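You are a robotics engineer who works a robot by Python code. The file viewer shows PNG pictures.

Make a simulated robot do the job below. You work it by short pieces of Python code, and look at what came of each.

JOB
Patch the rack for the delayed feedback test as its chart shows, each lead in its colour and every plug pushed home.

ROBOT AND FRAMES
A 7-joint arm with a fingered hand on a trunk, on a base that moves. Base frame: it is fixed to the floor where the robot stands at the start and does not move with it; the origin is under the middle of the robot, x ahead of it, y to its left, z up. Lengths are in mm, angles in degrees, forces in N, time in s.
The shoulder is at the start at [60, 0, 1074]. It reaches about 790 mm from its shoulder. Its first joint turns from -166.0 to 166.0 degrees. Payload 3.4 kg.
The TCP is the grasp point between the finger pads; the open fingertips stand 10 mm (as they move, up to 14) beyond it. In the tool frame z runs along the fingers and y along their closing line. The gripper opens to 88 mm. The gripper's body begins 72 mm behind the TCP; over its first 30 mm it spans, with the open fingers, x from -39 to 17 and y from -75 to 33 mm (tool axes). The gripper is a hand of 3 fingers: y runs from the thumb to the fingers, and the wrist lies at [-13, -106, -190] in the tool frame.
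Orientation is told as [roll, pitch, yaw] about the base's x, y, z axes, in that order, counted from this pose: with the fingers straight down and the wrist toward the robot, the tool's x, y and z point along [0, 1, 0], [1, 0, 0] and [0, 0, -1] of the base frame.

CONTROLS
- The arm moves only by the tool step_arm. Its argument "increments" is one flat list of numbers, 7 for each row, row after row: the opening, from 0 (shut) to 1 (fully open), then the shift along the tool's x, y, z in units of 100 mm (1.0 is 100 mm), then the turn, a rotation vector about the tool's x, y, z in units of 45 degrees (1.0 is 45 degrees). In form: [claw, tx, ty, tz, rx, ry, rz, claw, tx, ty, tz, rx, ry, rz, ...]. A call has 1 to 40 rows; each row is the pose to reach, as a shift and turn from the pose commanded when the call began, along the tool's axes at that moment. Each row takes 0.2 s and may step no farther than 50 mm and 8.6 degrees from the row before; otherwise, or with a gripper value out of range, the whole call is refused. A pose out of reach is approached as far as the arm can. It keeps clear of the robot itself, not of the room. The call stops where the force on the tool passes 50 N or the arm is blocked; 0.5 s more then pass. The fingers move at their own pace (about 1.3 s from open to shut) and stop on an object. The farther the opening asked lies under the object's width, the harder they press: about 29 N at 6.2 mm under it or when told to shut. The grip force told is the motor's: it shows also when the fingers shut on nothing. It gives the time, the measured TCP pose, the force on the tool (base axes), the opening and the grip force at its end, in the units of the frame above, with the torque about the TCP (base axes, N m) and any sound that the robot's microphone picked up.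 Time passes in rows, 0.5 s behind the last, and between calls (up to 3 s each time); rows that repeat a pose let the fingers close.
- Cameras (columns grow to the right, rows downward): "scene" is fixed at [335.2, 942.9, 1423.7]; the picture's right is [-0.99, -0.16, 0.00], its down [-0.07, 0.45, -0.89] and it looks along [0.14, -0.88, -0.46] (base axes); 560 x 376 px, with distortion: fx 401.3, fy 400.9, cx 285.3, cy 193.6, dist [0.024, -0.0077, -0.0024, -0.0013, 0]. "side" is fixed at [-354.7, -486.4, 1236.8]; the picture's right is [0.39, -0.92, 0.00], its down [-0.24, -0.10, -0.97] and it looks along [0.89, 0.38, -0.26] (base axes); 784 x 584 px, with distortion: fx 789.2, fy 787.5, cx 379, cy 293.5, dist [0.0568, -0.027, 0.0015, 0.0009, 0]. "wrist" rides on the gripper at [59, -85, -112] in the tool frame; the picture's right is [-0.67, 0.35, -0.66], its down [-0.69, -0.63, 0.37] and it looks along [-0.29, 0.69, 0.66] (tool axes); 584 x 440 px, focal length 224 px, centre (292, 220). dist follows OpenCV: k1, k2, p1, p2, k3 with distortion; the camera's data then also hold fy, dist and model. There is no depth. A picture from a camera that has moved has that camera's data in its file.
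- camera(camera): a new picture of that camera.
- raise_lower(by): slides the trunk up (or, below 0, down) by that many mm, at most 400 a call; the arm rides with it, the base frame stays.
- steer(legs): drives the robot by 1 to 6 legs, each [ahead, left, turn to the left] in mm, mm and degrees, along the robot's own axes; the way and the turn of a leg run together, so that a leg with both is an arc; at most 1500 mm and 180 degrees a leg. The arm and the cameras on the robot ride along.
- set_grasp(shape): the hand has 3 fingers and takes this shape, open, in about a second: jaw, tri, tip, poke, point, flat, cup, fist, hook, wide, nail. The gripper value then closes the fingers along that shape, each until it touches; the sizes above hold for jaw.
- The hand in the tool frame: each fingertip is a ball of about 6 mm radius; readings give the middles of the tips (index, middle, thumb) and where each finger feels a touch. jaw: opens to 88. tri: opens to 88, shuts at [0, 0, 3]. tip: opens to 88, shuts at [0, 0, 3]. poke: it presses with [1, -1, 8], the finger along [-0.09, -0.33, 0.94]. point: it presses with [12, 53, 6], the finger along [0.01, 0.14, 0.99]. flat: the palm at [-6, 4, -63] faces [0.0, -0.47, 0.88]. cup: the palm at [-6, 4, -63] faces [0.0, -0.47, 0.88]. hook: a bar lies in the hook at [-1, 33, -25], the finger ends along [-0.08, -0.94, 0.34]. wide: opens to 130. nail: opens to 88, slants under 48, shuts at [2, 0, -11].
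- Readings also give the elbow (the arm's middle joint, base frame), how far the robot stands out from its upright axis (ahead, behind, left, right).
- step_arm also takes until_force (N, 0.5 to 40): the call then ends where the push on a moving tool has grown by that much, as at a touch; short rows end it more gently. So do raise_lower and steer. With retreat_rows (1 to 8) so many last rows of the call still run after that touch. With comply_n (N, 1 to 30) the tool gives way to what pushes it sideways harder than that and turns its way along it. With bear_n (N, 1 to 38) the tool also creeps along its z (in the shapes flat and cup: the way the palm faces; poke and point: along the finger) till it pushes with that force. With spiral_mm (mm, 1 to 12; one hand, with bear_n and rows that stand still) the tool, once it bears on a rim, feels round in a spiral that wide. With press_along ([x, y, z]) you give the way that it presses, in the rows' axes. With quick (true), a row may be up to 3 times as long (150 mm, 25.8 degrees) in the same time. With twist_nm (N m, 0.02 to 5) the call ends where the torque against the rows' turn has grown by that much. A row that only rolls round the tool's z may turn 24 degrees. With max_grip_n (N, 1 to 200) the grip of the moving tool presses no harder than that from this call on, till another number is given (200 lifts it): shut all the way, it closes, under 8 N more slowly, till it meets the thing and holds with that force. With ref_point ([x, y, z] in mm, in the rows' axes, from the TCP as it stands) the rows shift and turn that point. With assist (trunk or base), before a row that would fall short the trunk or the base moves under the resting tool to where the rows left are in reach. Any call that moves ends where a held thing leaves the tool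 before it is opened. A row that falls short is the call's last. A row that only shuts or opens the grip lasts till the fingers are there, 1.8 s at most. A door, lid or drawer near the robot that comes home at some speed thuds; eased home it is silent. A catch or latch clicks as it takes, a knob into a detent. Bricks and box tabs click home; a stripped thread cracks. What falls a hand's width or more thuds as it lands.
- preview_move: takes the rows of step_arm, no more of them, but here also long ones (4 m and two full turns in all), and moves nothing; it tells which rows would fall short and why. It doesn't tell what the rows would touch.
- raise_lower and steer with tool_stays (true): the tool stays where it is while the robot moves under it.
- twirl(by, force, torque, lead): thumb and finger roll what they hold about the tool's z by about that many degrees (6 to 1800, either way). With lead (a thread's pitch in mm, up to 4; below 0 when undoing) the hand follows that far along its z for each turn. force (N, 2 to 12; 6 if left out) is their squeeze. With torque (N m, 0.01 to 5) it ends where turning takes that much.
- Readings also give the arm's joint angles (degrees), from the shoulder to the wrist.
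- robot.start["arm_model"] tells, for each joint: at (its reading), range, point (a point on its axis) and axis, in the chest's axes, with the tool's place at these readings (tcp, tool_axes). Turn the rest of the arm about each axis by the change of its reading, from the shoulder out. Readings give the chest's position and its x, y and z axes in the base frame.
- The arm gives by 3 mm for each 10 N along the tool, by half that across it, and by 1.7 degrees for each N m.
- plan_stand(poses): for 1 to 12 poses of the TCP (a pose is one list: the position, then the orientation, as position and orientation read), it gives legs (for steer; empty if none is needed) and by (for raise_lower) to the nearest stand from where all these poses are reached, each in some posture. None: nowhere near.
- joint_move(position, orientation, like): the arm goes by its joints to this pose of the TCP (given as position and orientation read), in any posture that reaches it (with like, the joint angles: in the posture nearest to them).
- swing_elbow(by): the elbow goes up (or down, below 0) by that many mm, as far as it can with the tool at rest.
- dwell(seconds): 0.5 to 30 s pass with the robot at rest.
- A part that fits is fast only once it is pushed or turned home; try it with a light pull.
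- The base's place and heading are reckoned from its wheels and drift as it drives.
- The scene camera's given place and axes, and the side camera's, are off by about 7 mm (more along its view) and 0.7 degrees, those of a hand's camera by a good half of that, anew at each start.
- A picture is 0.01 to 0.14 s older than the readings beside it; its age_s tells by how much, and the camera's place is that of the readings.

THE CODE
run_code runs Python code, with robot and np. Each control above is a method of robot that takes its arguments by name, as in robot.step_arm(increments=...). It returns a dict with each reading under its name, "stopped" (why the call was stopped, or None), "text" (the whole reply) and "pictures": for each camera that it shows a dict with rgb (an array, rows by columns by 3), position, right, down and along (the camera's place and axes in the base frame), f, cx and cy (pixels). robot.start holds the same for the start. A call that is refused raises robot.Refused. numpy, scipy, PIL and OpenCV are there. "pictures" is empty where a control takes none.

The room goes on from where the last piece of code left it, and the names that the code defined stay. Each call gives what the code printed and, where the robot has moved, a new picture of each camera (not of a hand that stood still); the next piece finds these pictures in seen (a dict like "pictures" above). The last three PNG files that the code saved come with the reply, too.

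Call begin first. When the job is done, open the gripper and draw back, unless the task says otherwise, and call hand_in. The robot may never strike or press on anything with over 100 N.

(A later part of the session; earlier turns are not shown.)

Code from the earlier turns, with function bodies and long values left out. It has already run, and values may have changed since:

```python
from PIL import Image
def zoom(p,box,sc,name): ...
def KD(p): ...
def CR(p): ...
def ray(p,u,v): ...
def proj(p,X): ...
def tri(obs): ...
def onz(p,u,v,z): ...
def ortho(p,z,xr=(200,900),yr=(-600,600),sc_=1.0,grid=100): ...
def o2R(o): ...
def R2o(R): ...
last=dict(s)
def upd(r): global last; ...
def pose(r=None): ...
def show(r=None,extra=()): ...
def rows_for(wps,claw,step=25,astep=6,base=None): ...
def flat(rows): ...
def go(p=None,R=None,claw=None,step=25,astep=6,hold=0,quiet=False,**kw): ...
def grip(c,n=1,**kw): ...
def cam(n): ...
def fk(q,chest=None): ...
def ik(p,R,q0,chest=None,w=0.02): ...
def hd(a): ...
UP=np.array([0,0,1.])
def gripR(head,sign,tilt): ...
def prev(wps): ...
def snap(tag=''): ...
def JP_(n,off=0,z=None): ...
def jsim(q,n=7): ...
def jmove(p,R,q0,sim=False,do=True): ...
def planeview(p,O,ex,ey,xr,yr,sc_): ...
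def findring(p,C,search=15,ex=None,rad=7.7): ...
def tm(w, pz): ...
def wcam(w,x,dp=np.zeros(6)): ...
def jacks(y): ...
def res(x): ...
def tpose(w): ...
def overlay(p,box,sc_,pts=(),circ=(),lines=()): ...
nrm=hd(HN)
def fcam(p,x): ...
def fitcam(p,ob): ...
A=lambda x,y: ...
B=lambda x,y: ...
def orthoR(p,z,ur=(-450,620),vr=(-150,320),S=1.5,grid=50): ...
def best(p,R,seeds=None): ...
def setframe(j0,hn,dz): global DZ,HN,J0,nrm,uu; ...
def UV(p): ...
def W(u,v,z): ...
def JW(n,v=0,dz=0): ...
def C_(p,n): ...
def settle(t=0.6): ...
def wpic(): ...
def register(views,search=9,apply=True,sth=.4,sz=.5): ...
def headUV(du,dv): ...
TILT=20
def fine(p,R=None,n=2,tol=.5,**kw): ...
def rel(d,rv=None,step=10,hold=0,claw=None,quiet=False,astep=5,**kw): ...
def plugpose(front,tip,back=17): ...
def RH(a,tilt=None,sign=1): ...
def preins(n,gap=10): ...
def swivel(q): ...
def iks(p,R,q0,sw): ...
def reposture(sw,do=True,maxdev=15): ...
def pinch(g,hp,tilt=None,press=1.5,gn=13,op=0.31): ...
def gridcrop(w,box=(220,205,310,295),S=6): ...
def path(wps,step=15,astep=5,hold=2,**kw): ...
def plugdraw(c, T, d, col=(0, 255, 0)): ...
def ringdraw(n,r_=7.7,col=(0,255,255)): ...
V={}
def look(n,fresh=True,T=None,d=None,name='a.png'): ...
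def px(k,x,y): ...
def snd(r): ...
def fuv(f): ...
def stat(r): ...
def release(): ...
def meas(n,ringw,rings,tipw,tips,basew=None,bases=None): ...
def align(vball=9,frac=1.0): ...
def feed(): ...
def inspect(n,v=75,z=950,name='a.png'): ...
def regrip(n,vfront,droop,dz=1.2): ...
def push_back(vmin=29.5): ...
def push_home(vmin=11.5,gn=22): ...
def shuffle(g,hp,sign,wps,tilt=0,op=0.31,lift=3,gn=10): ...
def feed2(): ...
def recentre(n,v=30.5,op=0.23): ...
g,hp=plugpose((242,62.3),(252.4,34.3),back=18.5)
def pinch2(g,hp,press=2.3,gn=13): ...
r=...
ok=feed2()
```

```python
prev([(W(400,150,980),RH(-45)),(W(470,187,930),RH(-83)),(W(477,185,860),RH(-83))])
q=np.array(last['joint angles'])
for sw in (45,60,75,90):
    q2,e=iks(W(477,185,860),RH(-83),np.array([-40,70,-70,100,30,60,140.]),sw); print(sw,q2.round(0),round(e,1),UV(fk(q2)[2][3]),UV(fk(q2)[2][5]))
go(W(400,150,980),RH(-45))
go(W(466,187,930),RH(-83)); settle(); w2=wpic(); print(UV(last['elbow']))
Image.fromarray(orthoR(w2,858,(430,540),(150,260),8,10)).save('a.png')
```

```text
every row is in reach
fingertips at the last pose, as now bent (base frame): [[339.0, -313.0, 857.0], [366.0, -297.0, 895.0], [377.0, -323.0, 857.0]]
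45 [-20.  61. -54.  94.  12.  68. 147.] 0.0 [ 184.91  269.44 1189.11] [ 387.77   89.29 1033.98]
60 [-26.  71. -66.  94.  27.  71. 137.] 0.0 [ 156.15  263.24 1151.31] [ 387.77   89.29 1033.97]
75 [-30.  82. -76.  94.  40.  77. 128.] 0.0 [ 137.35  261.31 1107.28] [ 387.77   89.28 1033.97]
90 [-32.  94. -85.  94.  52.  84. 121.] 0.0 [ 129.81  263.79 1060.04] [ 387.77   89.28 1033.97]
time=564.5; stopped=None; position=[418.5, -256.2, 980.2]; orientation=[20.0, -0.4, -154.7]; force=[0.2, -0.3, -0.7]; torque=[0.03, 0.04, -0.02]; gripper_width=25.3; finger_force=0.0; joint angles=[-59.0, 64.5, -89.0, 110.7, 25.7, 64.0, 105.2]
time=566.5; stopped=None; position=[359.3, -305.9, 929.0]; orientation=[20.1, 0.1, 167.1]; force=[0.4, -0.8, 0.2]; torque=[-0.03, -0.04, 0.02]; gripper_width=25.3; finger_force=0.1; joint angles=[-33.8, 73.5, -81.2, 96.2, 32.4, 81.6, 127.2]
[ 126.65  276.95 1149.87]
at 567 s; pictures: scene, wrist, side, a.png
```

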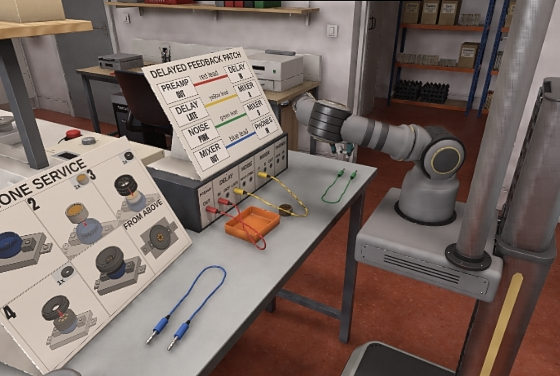

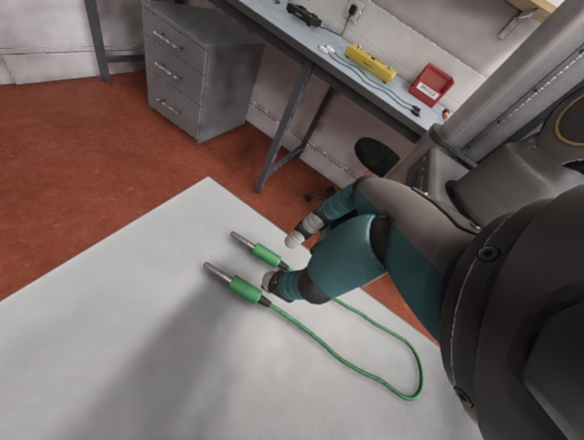

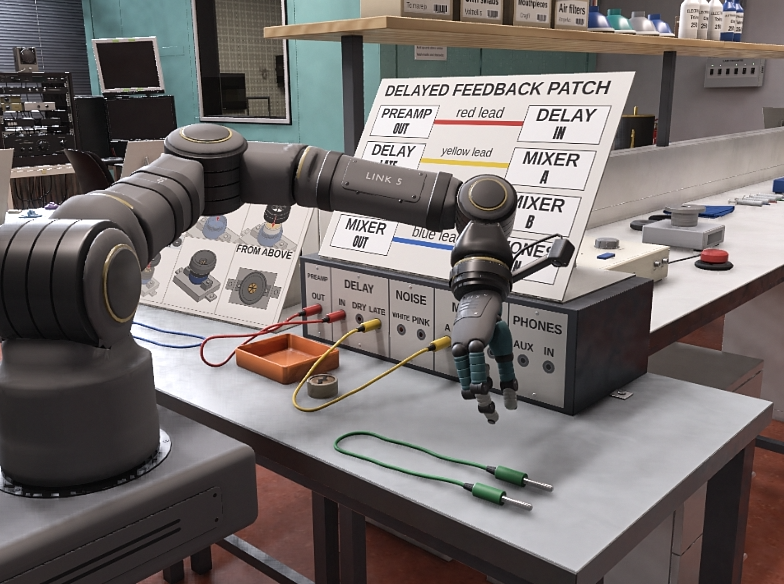

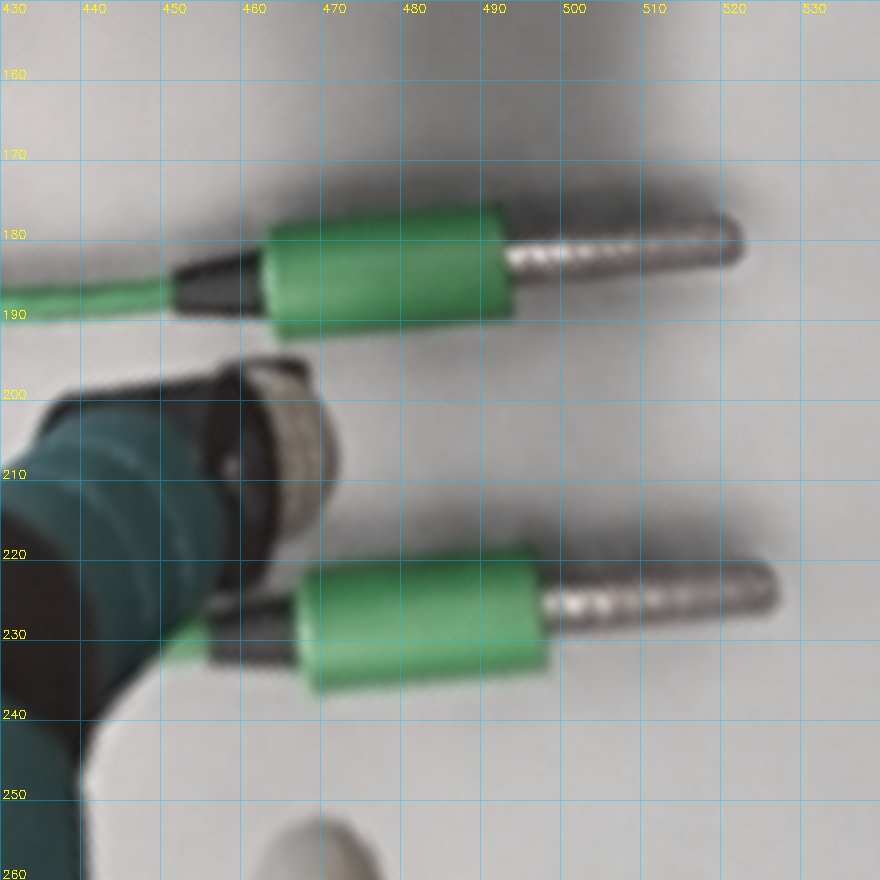

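```python
g,hp=plugpose((493.3,182.7),(523,180),back=18.5)
r=go(W(*g,895),gripR(hp,1,TILT),step=10,claw=0.31)
if not r['stopped'] and pinch2(g,hp):
    r=path([(W(440,125,900),RH(-55)),(W(350,80,935),RH(-20)),(W(260,68,945),RH(0)),(W(207,64,938),RH(0)),preins('PINK',15)],step=16,astep=4.5,hold=3)
    look('PINK')
```

```text
time=568.3; stopped=None; position=[359.7, -315.7, 894.4]; orientation=[19.5, 0.3, 165.8]; force=[0.4, 0.8, -0.6]; torque=[0.02, 0.0, -0.01]; gripper_width=26.3; finger_force=0.1; joint angles=[-30.1, 77.3, -77.8, 93.5, 36.1, 80.4, 129.0]
time=572.4; stopped=stopped in row 12: the force on the tool changed by as much as was asked; the commanded pose now lies on the row's line, as far along as the tool got; position=[362.0, -313.8, 860.5]; orientation=[20.4, 0.1, 165.2]; force=[-0.8, 0.4, 1.3]; torque=[0.0, -0.03, -0.01]; gripper_width=26.5; finger_force=0.1; joint angles=[-29.3, 80.6, -74.2, 92.4, 38.4, 78.0, 132.2]
   uvz [472.27 182.84 860.37]
touch [None, None, [-3.6, -22.1, 9.5]] aim [474.88 184.37]
pressed [-0.36, 0.04, 5.51] [[-4.2, 20.0, 8.7], None, [-5.2, -21.6, 9.6]] [472.54 183.28 860.07]
time=575.4; stopped=None; position=[361.4, -314.6, 858.1]; orientation=[20.2, 0.3, 165.2]; force=[1.7, -0.4, 4.8]; torque=[-0.03, -0.09, -0.03]; gripper_width=11.3; finger_force=13.0; joint angles=[-29.2, 80.7, -74.1, 92.4, 38.5, 77.8, 132.2]; fingertips=[[3.1, 8.9, 2.7], [-7.6, -3.4, -44.6], [0.6, -12.4, 1.7]]; touch=[[2.7, 5.5, 2.7], None, [0.1, -10.4, 3.7]]
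[473.23 183.13 857.97]
time=576.4; stopped=None; position=[360.1, -314.4, 870.2]; orientation=[20.2, 0.2, 165.2]; force=[0.6, 0.7, -0.3]; torque=[0.0, 0.01, -0.01]; gripper_width=11.6; finger_force=6.0; joint angles=[-29.5, 79.7, -75.1, 92.7, 37.5, 78.6, 131.7]; fingertips=[[1.4, 9.0, 2.7], [-7.3, -2.1, -49.1], [0.9, -13.1, 2.8]]; touch=[[0.7, 5.4, 4.0], None, [1.1, -7.9, 3.0]]
time=582.5; stopped=None; position=[564.4, -104.9, 907.0]; orientation=[19.5, -0.3, -110.0]; force=[-0.4, -0.3, 0.7]; torque=[-0.02, 0.03, 0.02]; gripper_width=11.7; finger_force=5.7; joint angles=[-77.6, 65.0, -74.6, 108.5, 29.0, 43.6, 97.1]
   uvz [207.31  62.85 906.87]
drawn tip rel. jack u,v,z [ 0.16 14.27 -1.72] yaw -0.2314417364644539 pitch -0.3616469015715142
at 583 s; pictures: scene, wrist, side, a.png
```

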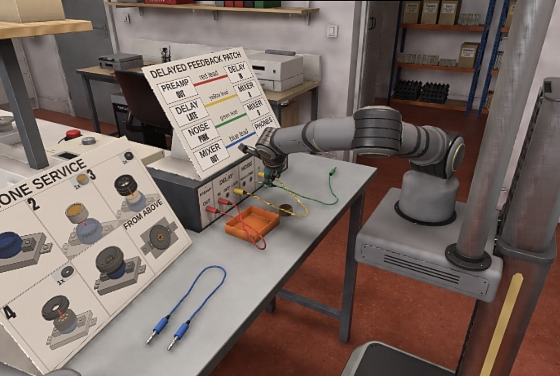

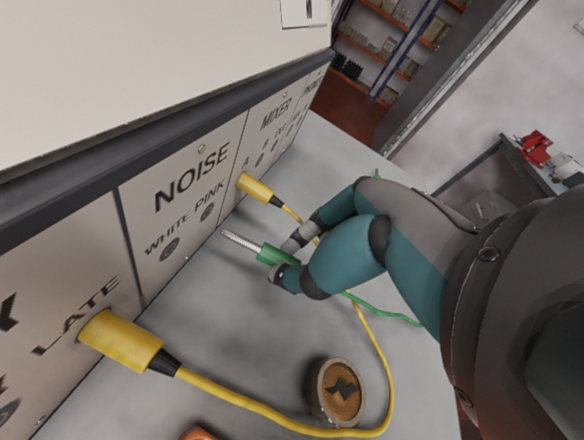

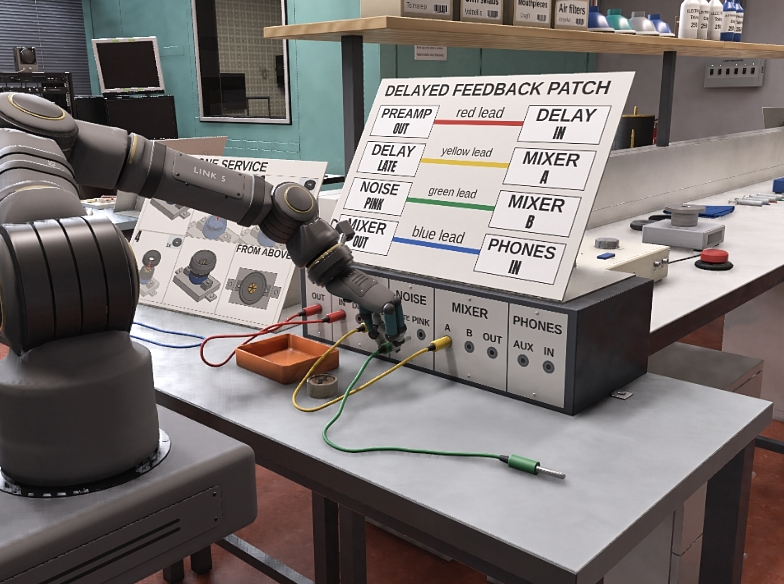

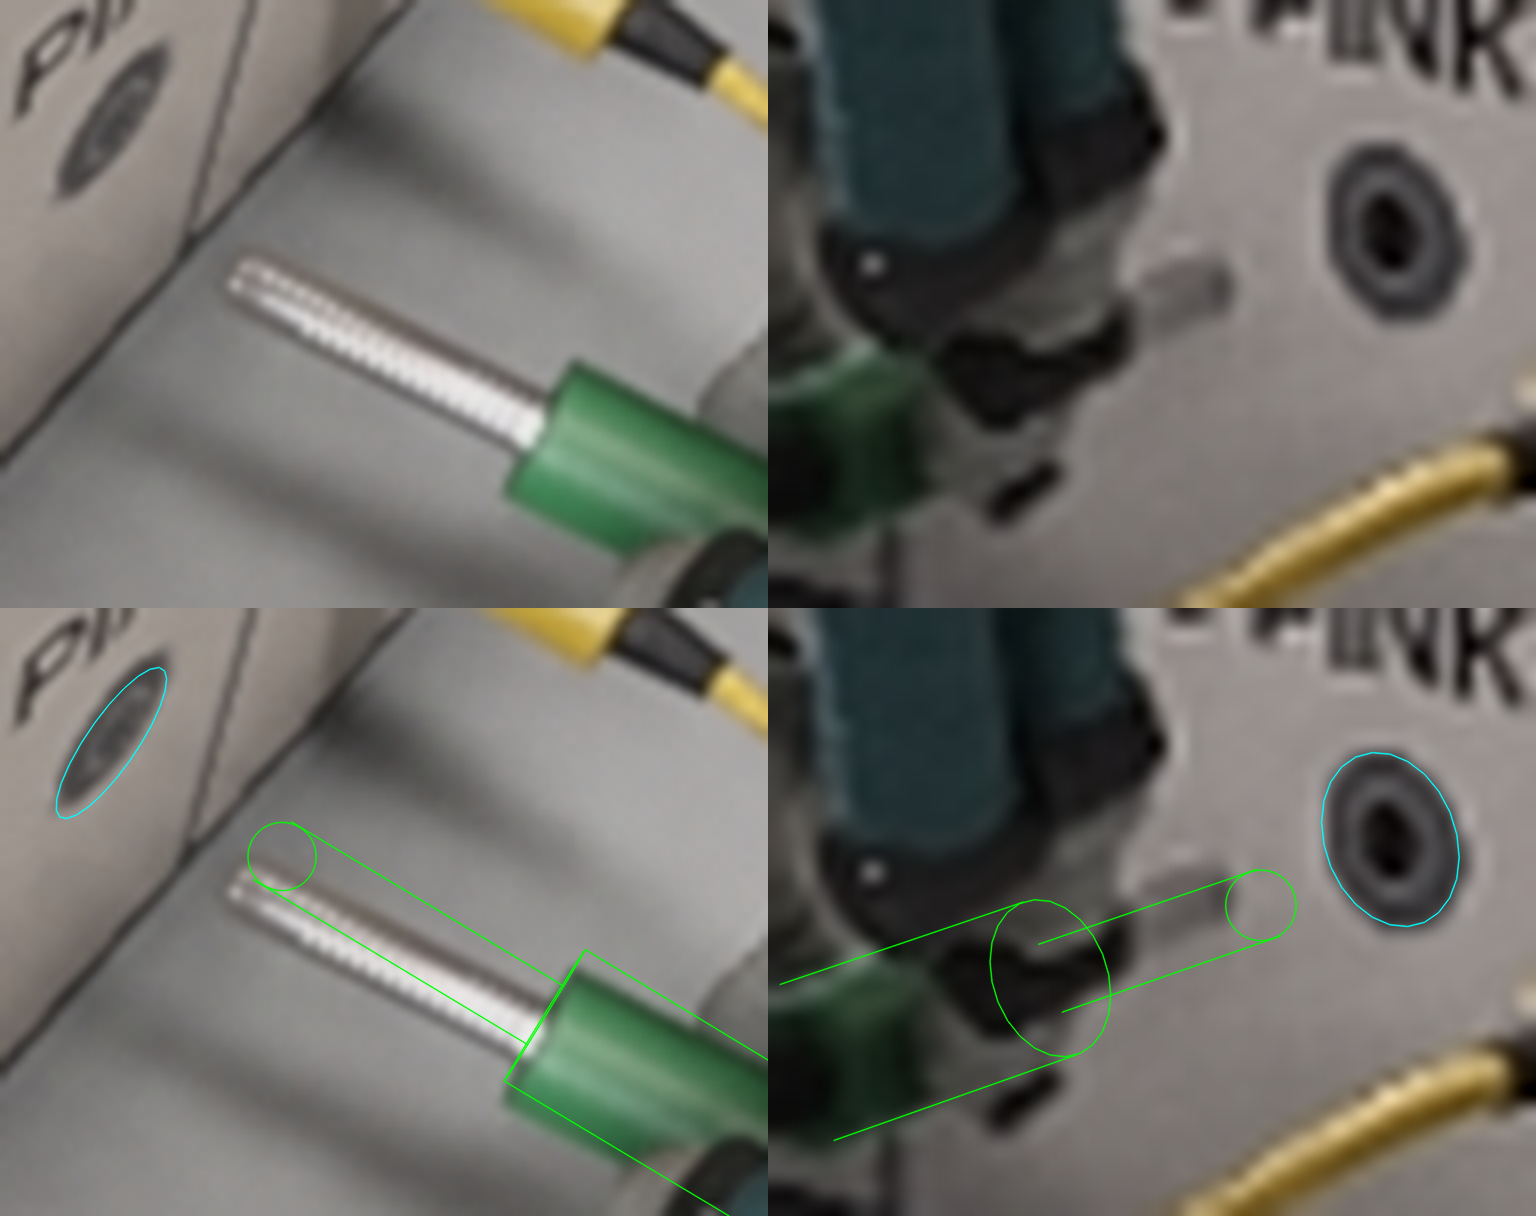

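```python
meas('PINK',(112,122),(1394,232),(256,278),(1200,292),(539,428),(1010,378))
T0,d0=V['T'],V['d']; p,R=V['tp']; Tt=R.T@(T0-p); dt=R.T@d0
align(vball=12); settle(0.5)
V['w']=wpic(); V['s']=C_(cam('side'),'side'); V['tp']=V['w']['tp']; p,R=V['tp']
look('PINK',fresh=False,T=p+R@(Tt+3*dt),d=R@dt)
```

```text
tip ball rel [-5.44 18.43 -1.74] [0.62 0.62]
base rel [-3.12 45.73 -2.32] [0.39 0.39] len 27.405405266015574 yaw left 4.866678504139933 pitch 1.1926691850916582
drawn tip rel. jack u,v,z [-0.74  9.57 -0.01] yaw 0.163983276156568 pitch -0.07251390869082697
at 584 s; pictures: scene, wrist, side, a.png
```

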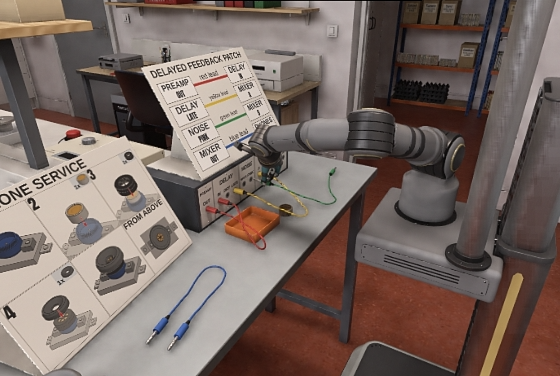

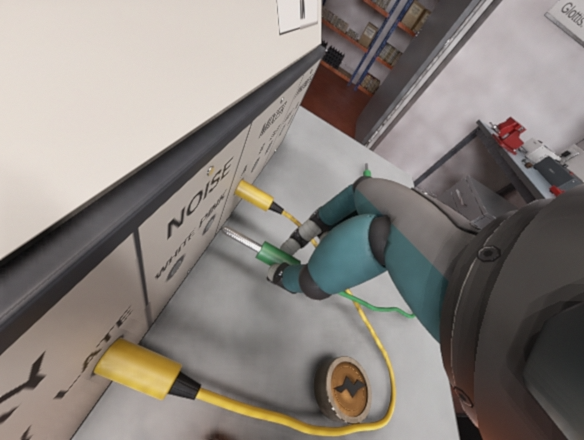

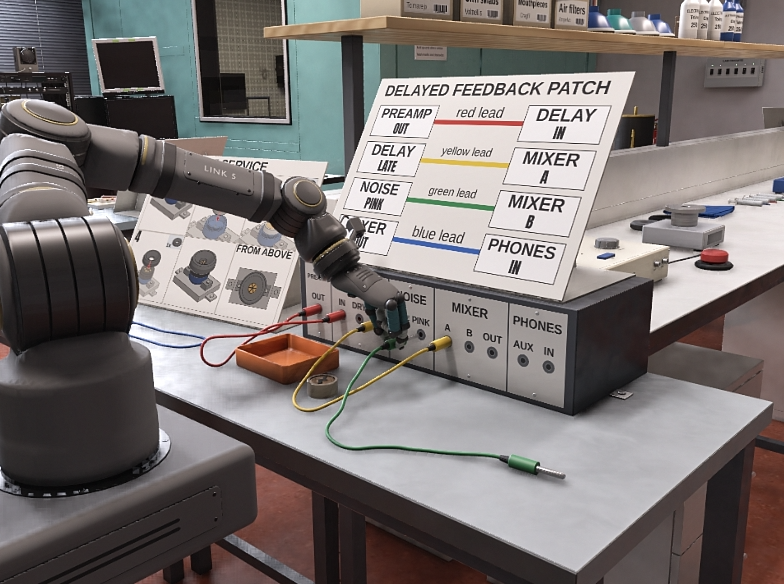

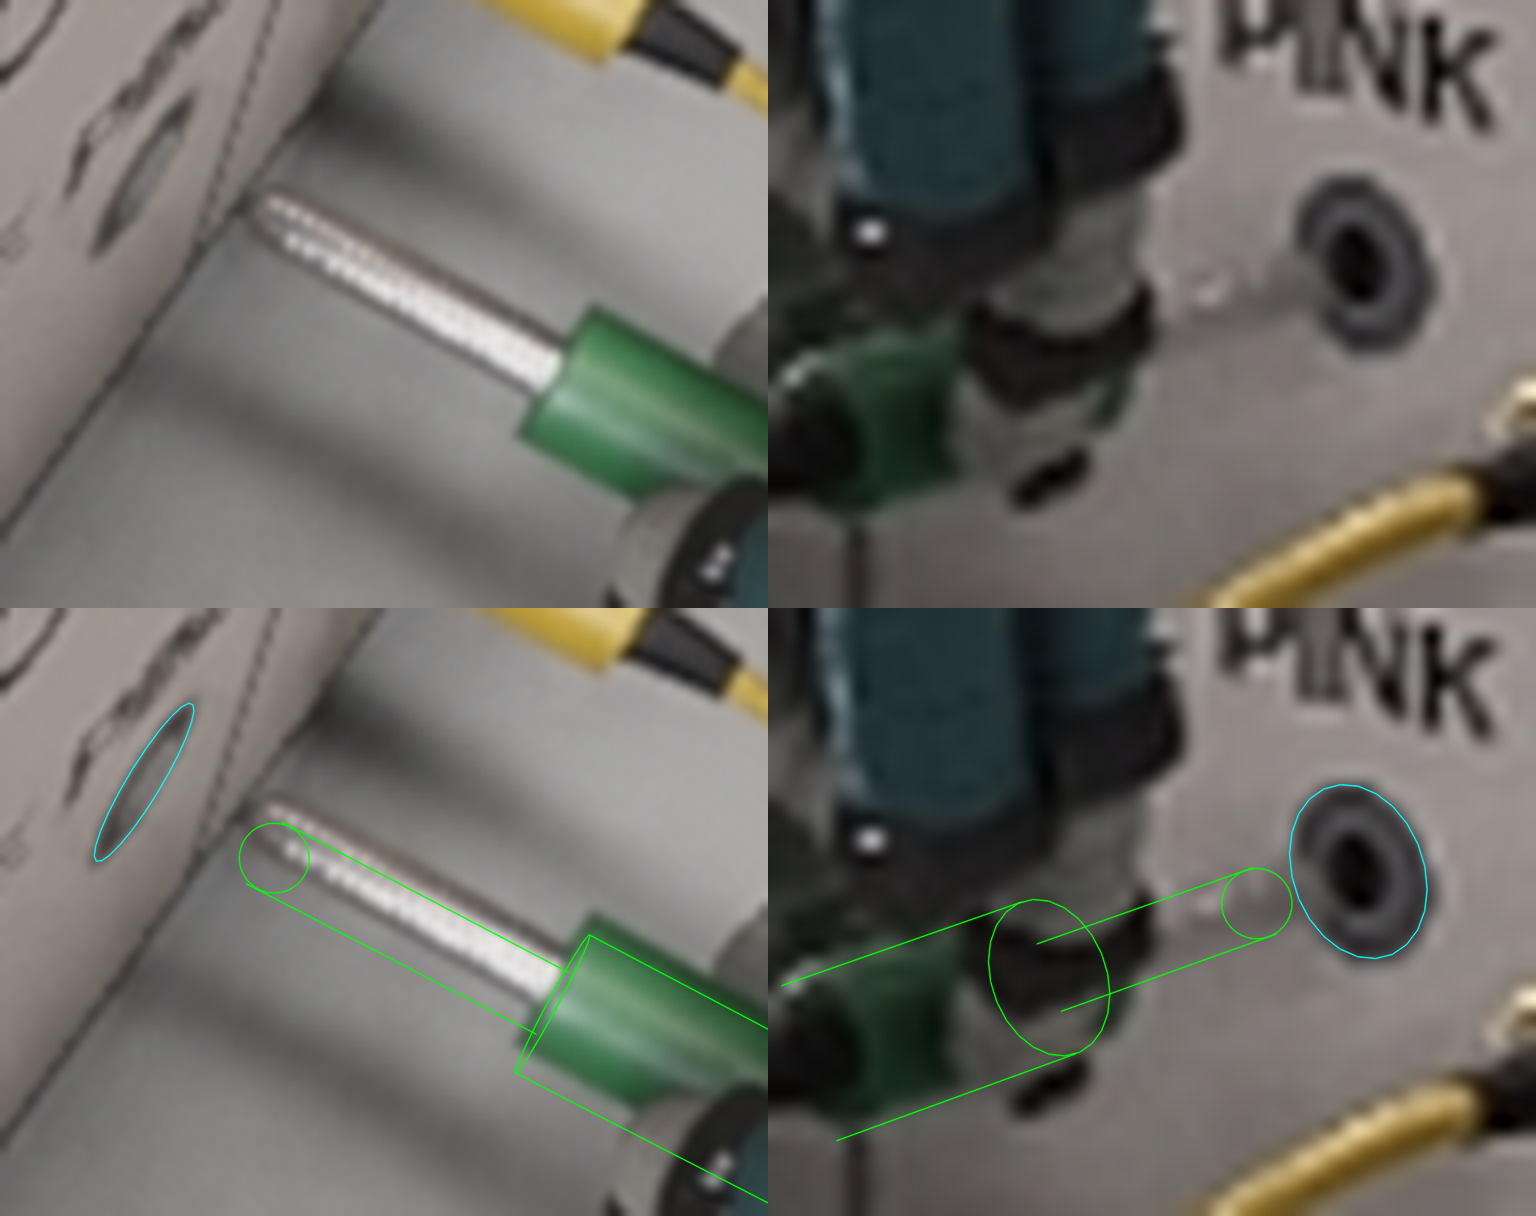

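```python
meas('PINK',(143,176),(1363,265),(280,217),(1288,282),(555,369),(1072,352))
align(frac=0.5); ok=feed2(); print(ok); look('PINK')
```

```text
tip ball rel [ 1.6  11.74  1.68] [0.09 0.09]
base rel [ 0.82 38.77  1.88] [0.12 0.12] len 27.0431828004934 yaw left -1.6379530486124407 pitch -0.4277312893782213
time=587.8; stopped=stopped in row 12: the force on the tool changed by as much as was asked; the commanded pose now lies on the row's line, as far along as the tool got; position=[588.6, -115.9, 907.6]; orientation=[18.8, 0.0, -114.0]; force=[-1.3, -0.5, 0.1]; torque=[-0.01, 0.01, -0.01]; gripper_width=10.5; finger_force=9.6; joint angles=[-70.6, 67.9, -73.5, 98.4, 28.8, 50.4, 100.1]
   uvz [209.49  36.36 907.47]
first stop [209.49  36.36 907.47] [[1.3, 5.7, 3.1], None, [0.5, -8.2, 2.9]]
[209.03  32.7  907.77] F [-0.1  1.7 -1.1] 10.2 13.1 []
       [[-0.9, 5.2, 4.0], None, [0.0, -8.5, 3.4]]
[208.14  29.93 907.47] F [ 0.7  3.9 -0.1] 10.3 12.4 []
       [[2.6, 6.5, 4.0], None, [0.7, -7.2, 2.0]]
[209.26  27.41 907.47] F [-0.   7.9  0.5] 10.8 12.8 []
       [[2.3, 6.5, 3.8], None, [0.7, -7.2, 2.5]]
True
drawn tip rel. jack u,v,z [  3.69 -18.55  -1.08] yaw -4.023417595637044 pitch -1.584157986029916
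at 591 s; pictures: scene, wrist, side, a.png
```

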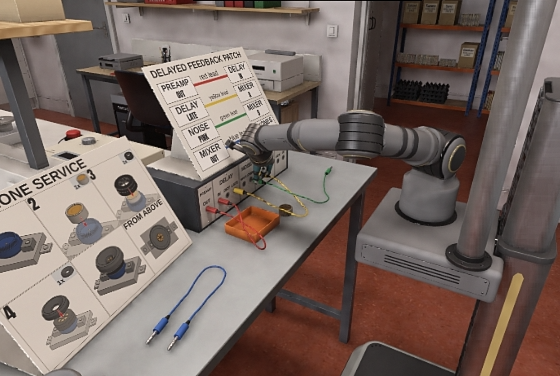

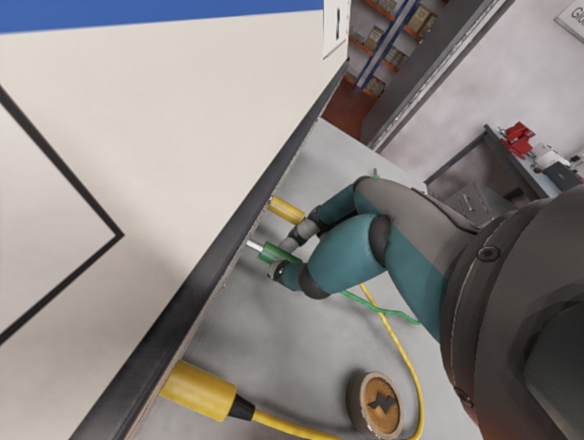

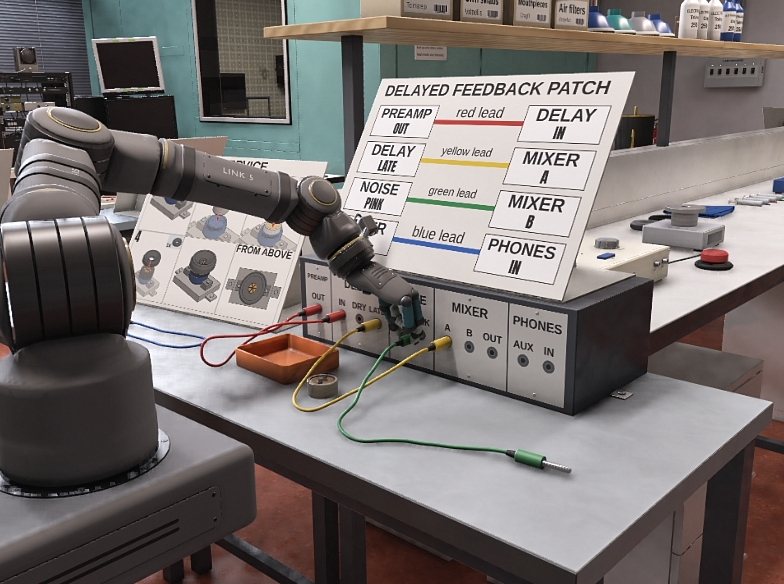

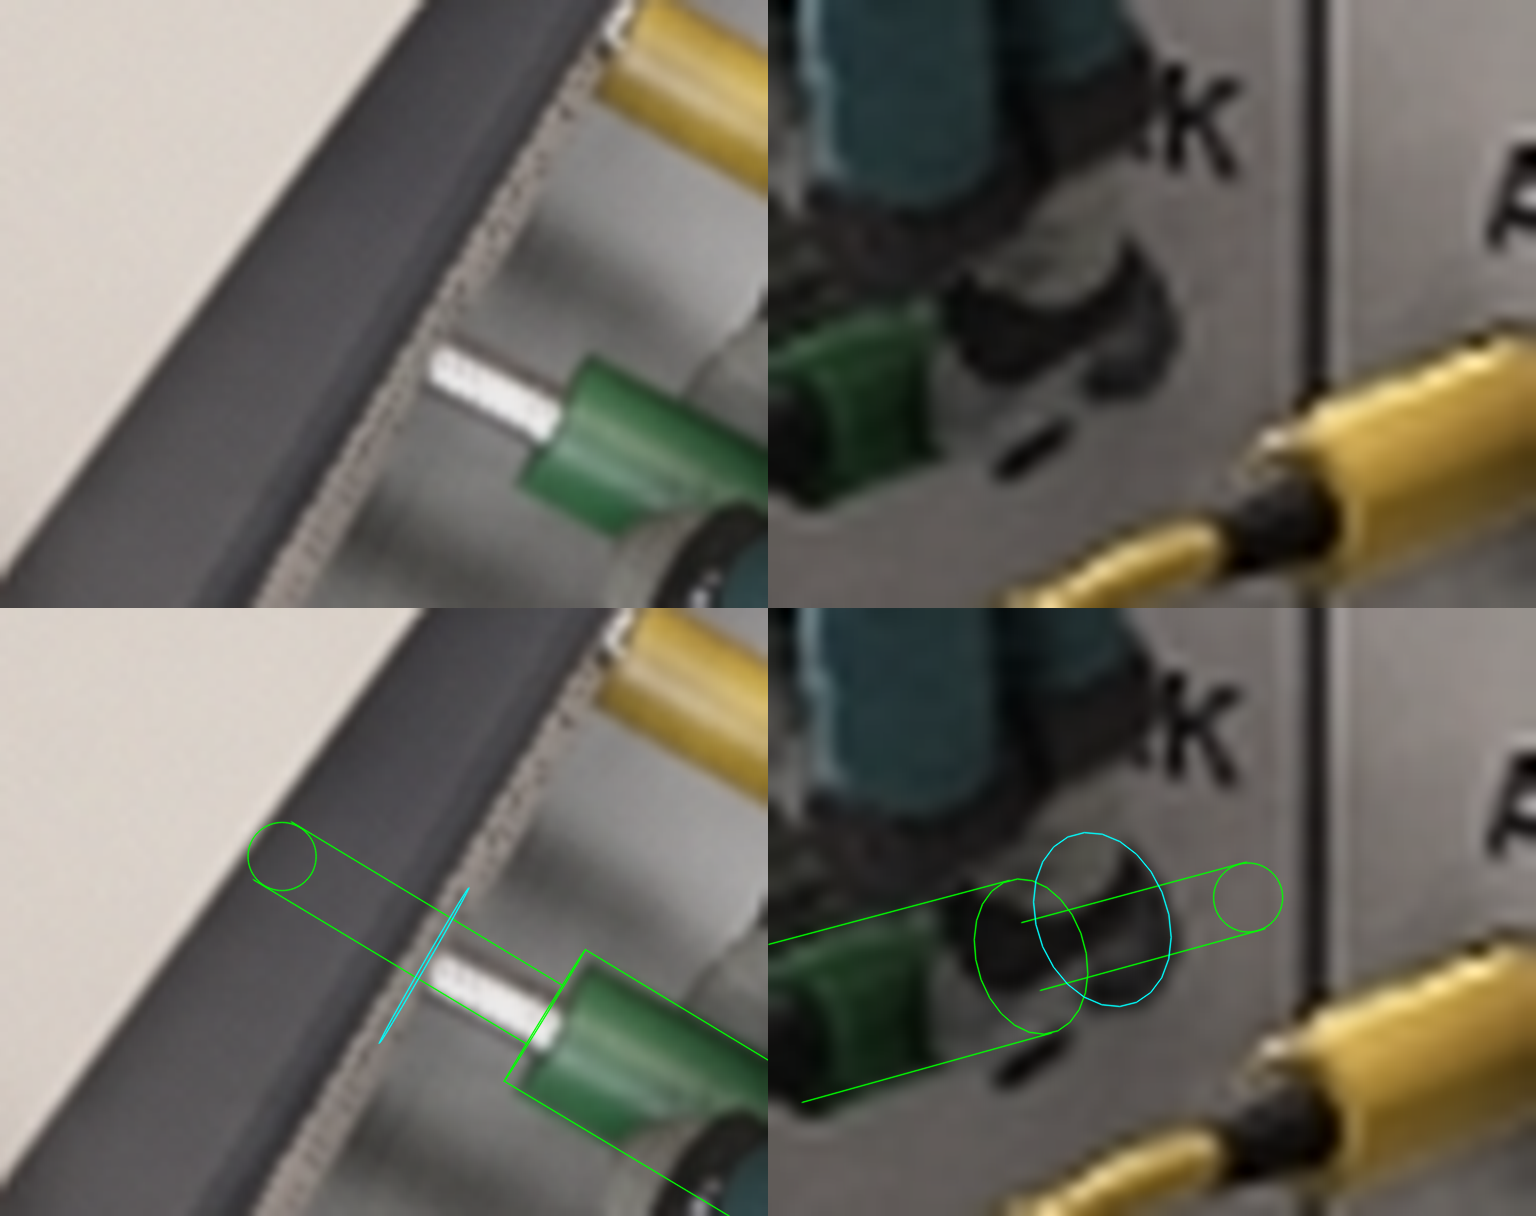

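```python
if recentre('PINK') and push_home():
    release(); w5=inspect('PINK')
else:
    look('PINK',T=JW('PINK',-30),d=nrm)
```

```text
err [-0.  -1.5  1.1]
err [-0.5  0.  -1.4]
[209.45  30.32 910.77] F [0.4 0.5 1.4] 3.6 14.3 []
[[0.3, 5.7, 4.7], None, [0.9, -6.6, 5.1]] [[0.2, 8.5, 4.0], [-7.6, -1.9, -49.4], [-0.4, -11.0, 1.7]]
drawn tip rel. jack u,v,z [ -0. -30.   0.] yaw -2.6133787294185055e-15 pitch 0.0
at 598 s; pictures: scene, wrist, side, a.png
```

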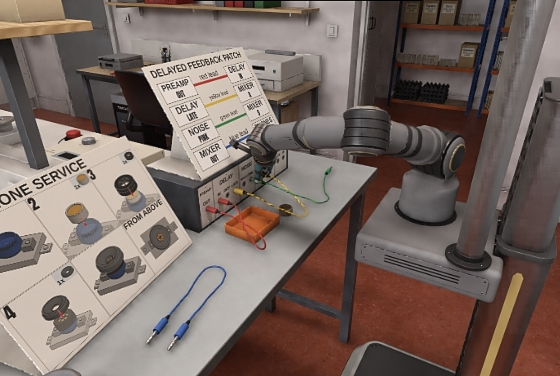

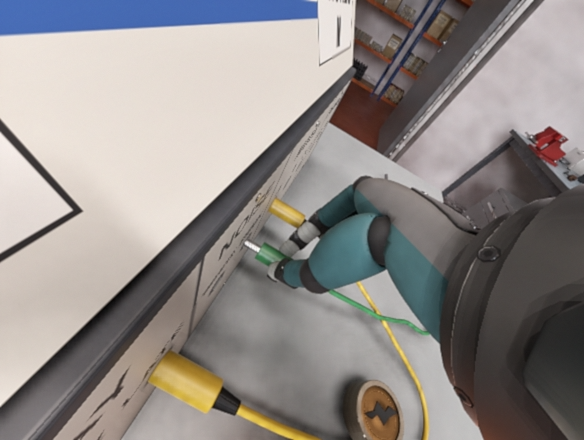

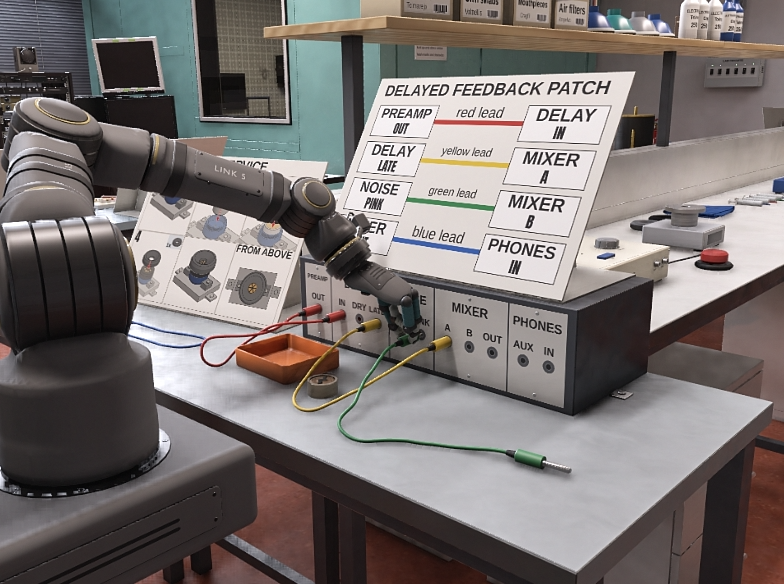

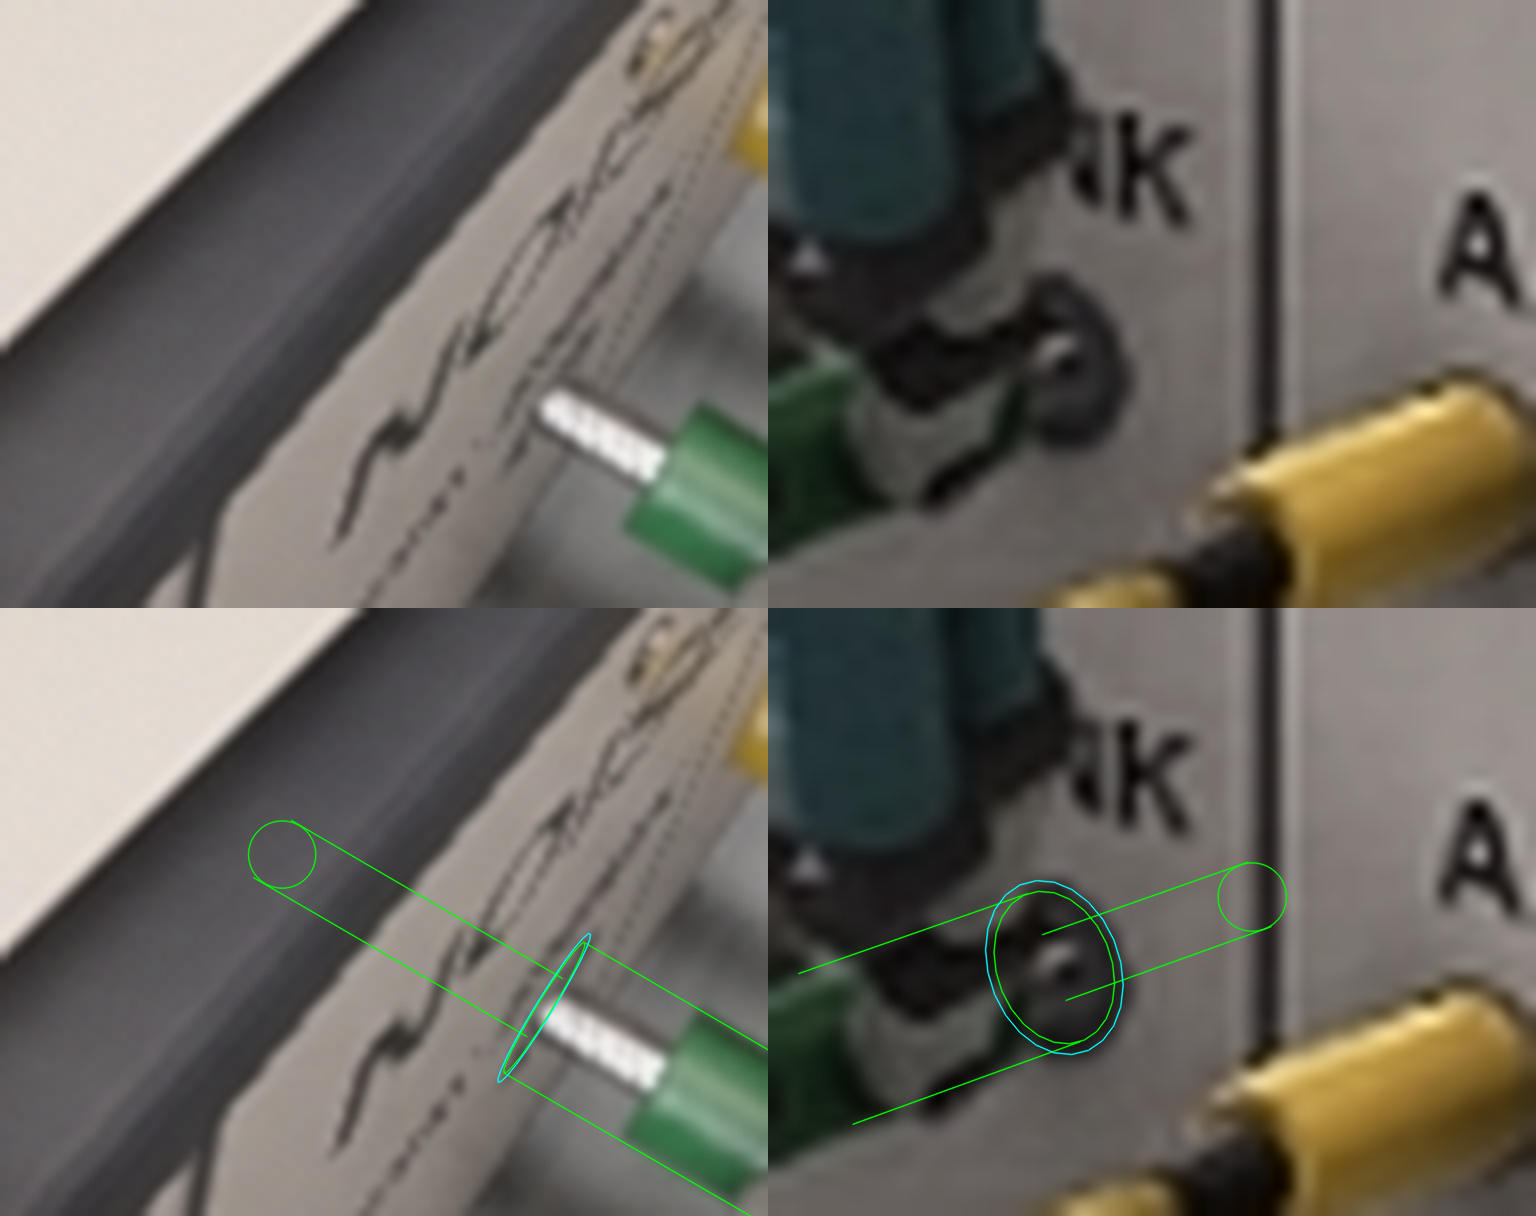

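```python
import inspect as _ins
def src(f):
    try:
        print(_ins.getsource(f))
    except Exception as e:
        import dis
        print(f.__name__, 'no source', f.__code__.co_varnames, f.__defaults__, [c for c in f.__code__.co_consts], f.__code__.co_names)
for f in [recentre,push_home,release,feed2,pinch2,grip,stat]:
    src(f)
```

```text
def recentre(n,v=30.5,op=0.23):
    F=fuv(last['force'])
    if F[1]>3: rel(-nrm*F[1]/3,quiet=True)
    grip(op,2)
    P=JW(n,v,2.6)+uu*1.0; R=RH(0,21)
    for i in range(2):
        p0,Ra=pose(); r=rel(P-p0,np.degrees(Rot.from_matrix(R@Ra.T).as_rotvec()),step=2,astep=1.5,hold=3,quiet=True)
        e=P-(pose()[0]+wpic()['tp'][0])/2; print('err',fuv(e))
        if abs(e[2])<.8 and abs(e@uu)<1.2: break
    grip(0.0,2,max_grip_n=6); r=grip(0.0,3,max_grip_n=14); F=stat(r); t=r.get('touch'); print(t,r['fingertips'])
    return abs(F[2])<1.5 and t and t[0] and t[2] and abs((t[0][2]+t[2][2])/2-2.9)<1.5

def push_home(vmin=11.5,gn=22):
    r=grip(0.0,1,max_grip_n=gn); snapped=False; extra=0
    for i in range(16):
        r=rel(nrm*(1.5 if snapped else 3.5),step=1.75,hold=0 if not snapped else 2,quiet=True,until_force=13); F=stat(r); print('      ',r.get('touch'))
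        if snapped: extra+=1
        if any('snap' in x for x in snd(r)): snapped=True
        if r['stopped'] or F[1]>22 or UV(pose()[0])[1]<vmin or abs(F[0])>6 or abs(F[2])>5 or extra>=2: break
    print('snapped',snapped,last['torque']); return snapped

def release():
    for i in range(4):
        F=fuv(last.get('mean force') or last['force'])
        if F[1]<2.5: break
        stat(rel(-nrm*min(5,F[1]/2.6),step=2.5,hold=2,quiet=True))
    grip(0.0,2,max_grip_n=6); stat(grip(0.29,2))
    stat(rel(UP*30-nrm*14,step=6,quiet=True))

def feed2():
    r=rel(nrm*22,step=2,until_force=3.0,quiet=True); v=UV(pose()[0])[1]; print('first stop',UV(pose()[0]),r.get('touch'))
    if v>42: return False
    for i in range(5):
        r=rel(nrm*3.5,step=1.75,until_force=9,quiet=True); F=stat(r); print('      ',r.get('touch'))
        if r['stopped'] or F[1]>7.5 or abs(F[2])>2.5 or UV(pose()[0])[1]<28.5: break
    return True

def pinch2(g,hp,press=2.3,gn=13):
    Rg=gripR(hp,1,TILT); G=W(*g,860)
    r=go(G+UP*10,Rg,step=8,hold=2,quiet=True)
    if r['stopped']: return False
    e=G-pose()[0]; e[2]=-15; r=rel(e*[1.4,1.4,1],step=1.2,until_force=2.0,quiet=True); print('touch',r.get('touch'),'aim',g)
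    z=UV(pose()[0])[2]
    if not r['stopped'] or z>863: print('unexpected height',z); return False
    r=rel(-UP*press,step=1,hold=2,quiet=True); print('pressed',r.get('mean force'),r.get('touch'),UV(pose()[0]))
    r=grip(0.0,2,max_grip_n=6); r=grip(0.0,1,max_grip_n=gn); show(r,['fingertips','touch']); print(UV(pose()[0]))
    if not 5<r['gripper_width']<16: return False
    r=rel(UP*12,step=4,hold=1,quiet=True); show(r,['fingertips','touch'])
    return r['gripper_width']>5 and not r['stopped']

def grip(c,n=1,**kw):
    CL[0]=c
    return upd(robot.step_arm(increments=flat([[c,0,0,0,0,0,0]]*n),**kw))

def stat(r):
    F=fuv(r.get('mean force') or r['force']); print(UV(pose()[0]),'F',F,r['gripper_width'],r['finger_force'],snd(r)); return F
at 598 s; pictures: none, as the robot has not moved
```

```python
grip(0.0,1,max_grip_n=6); stat(grip(0.23,2))
r=rel(-UP*2.8,step=1.5,hold=3,quiet=True); stat(r)
grip(0.0,2,max_grip_n=6); r=grip(0.0,3,max_grip_n=14); F=stat(r); print(r.get('touch'),r['fingertips'])
```

```text
[206.84  29.87 909.67] F [-0.2  0.3  0.7] 23.4 0.1 []
[206.99  30.56 907.27] F [ 0.2 -0.1 -0.2] 22.3 0.1 []
[206.99  30.56 907.57] F [-0.1  0.4  0.2] 10.1 13.9 []
[[-0.6, 6.2, 2.3], None, [0.7, -6.5, 3.0]] [[1.2, 9.1, 2.7], [-6.2, -2.4, -49.4], [1.4, -10.8, 2.5]]
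at 603 s; pictures: scene, wrist, side
```

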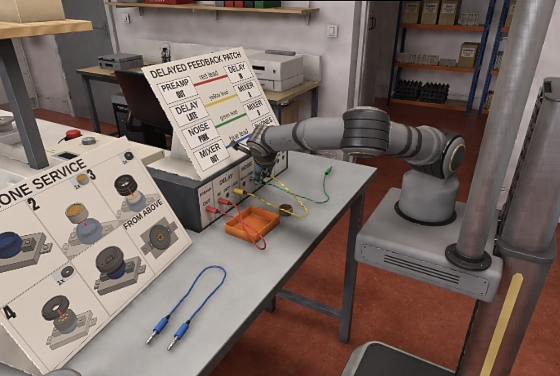

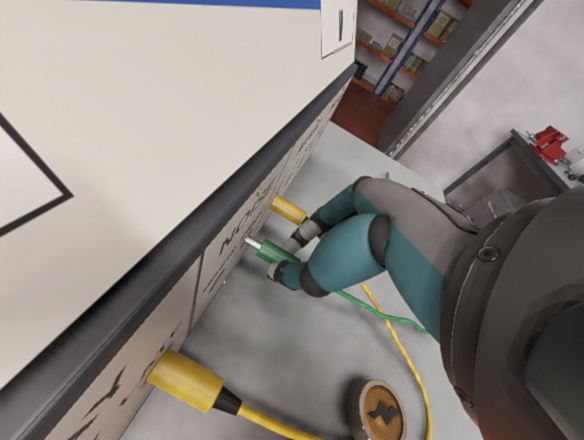

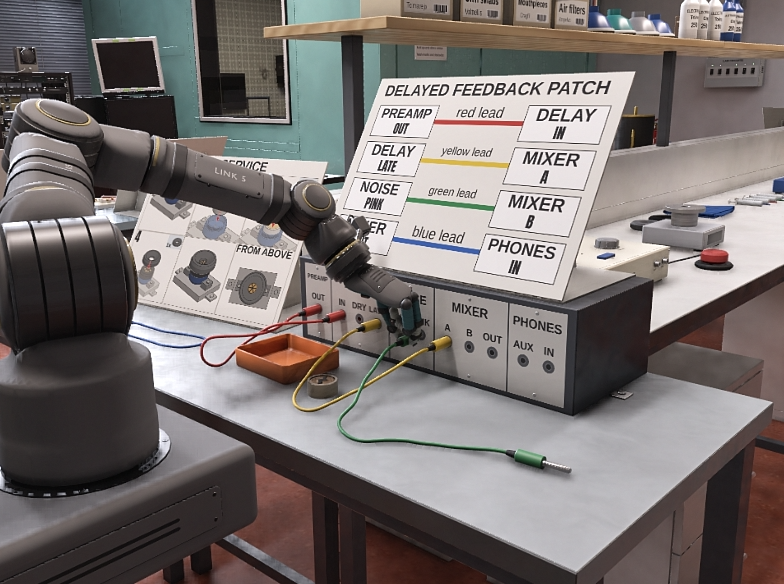

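```python
if push_home():
    release(); w5=inspect('PINK')
else:
    look('PINK',T=JW('PINK',-30),d=nrm)
```

```text
[208.02  28.7  906.97] F [1.2 7.7 1.7] 8.3 21.9 []
       [[1.3, 7.5, 4.1], None, [-0.1, -6.3, 3.3]]
[207.2   27.62 907.67] F [-0.5 13.4  1.4] 8.3 22.0 []
       [[0.7, 7.7, 4.1], None, [-1.0, -7.8, 2.3]]
[208.34  24.87 908.87] F [-0.2 14.9  2.3] 8.4 21.9 []
       [[0.4, 6.9, 2.4], None, [-2.8, -6.8, 2.3]]
[207.5   19.54 907.07] F [-0.1  9.3  0.8] 8.3 21.4 []
       [[0.7, 7.1, 2.6], None, [-0.6, -6.8, 1.9]]
[208.15  16.33 907.97] F [-1.1 10.9  2.1] 8.3 21.9 ['heard: snap']
       [[0.8, 6.8, 2.9], None, [-1.2, -6.6, 2.1]]
[207.98  15.86 908.27] F [-0.3 12.9  0.6] 8.4 22.5 []
       [[-0.2, 6.6, 2.8], None, [-1.6, -6.3, 1.8]]
[207.21  15.18 908.87] F [-1.8 14.9  2.4] 8.4 22.1 []
       [[-0.2, 6.4, 3.0], None, [-0.9, -6.5, 2.0]]
snapped True [-0.01, 0.03, -0.03]
[207.45  17.65 907.87] F [0.1 7.9 0.6] 8.4 22.2 []
[207.36  17.68 908.07] F [0.6 2.4 0.5] 8.4 22.4 []
[207.24  16.45 908.37] F [0.7 0.6 0.5] 28.5 0.0 []
[207.88  30.98 937.67] F [0.7 0.1 1.4] 28.6 0.0 []
time=617.2; stopped=None; position=[553.4, -98.4, 949.5]; orientation=[20.1, -0.5, -109.8]; force=[0.6, -0.3, -0.1]; torque=[0.01, 0.01, -0.02]; gripper_width=28.6; finger_force=0.1; joint angles=[-82.9, 60.3, -80.8, 111.2, 24.9, 46.8, 96.3]
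at 618 s; pictures: scene, wrist, side, a.png
```

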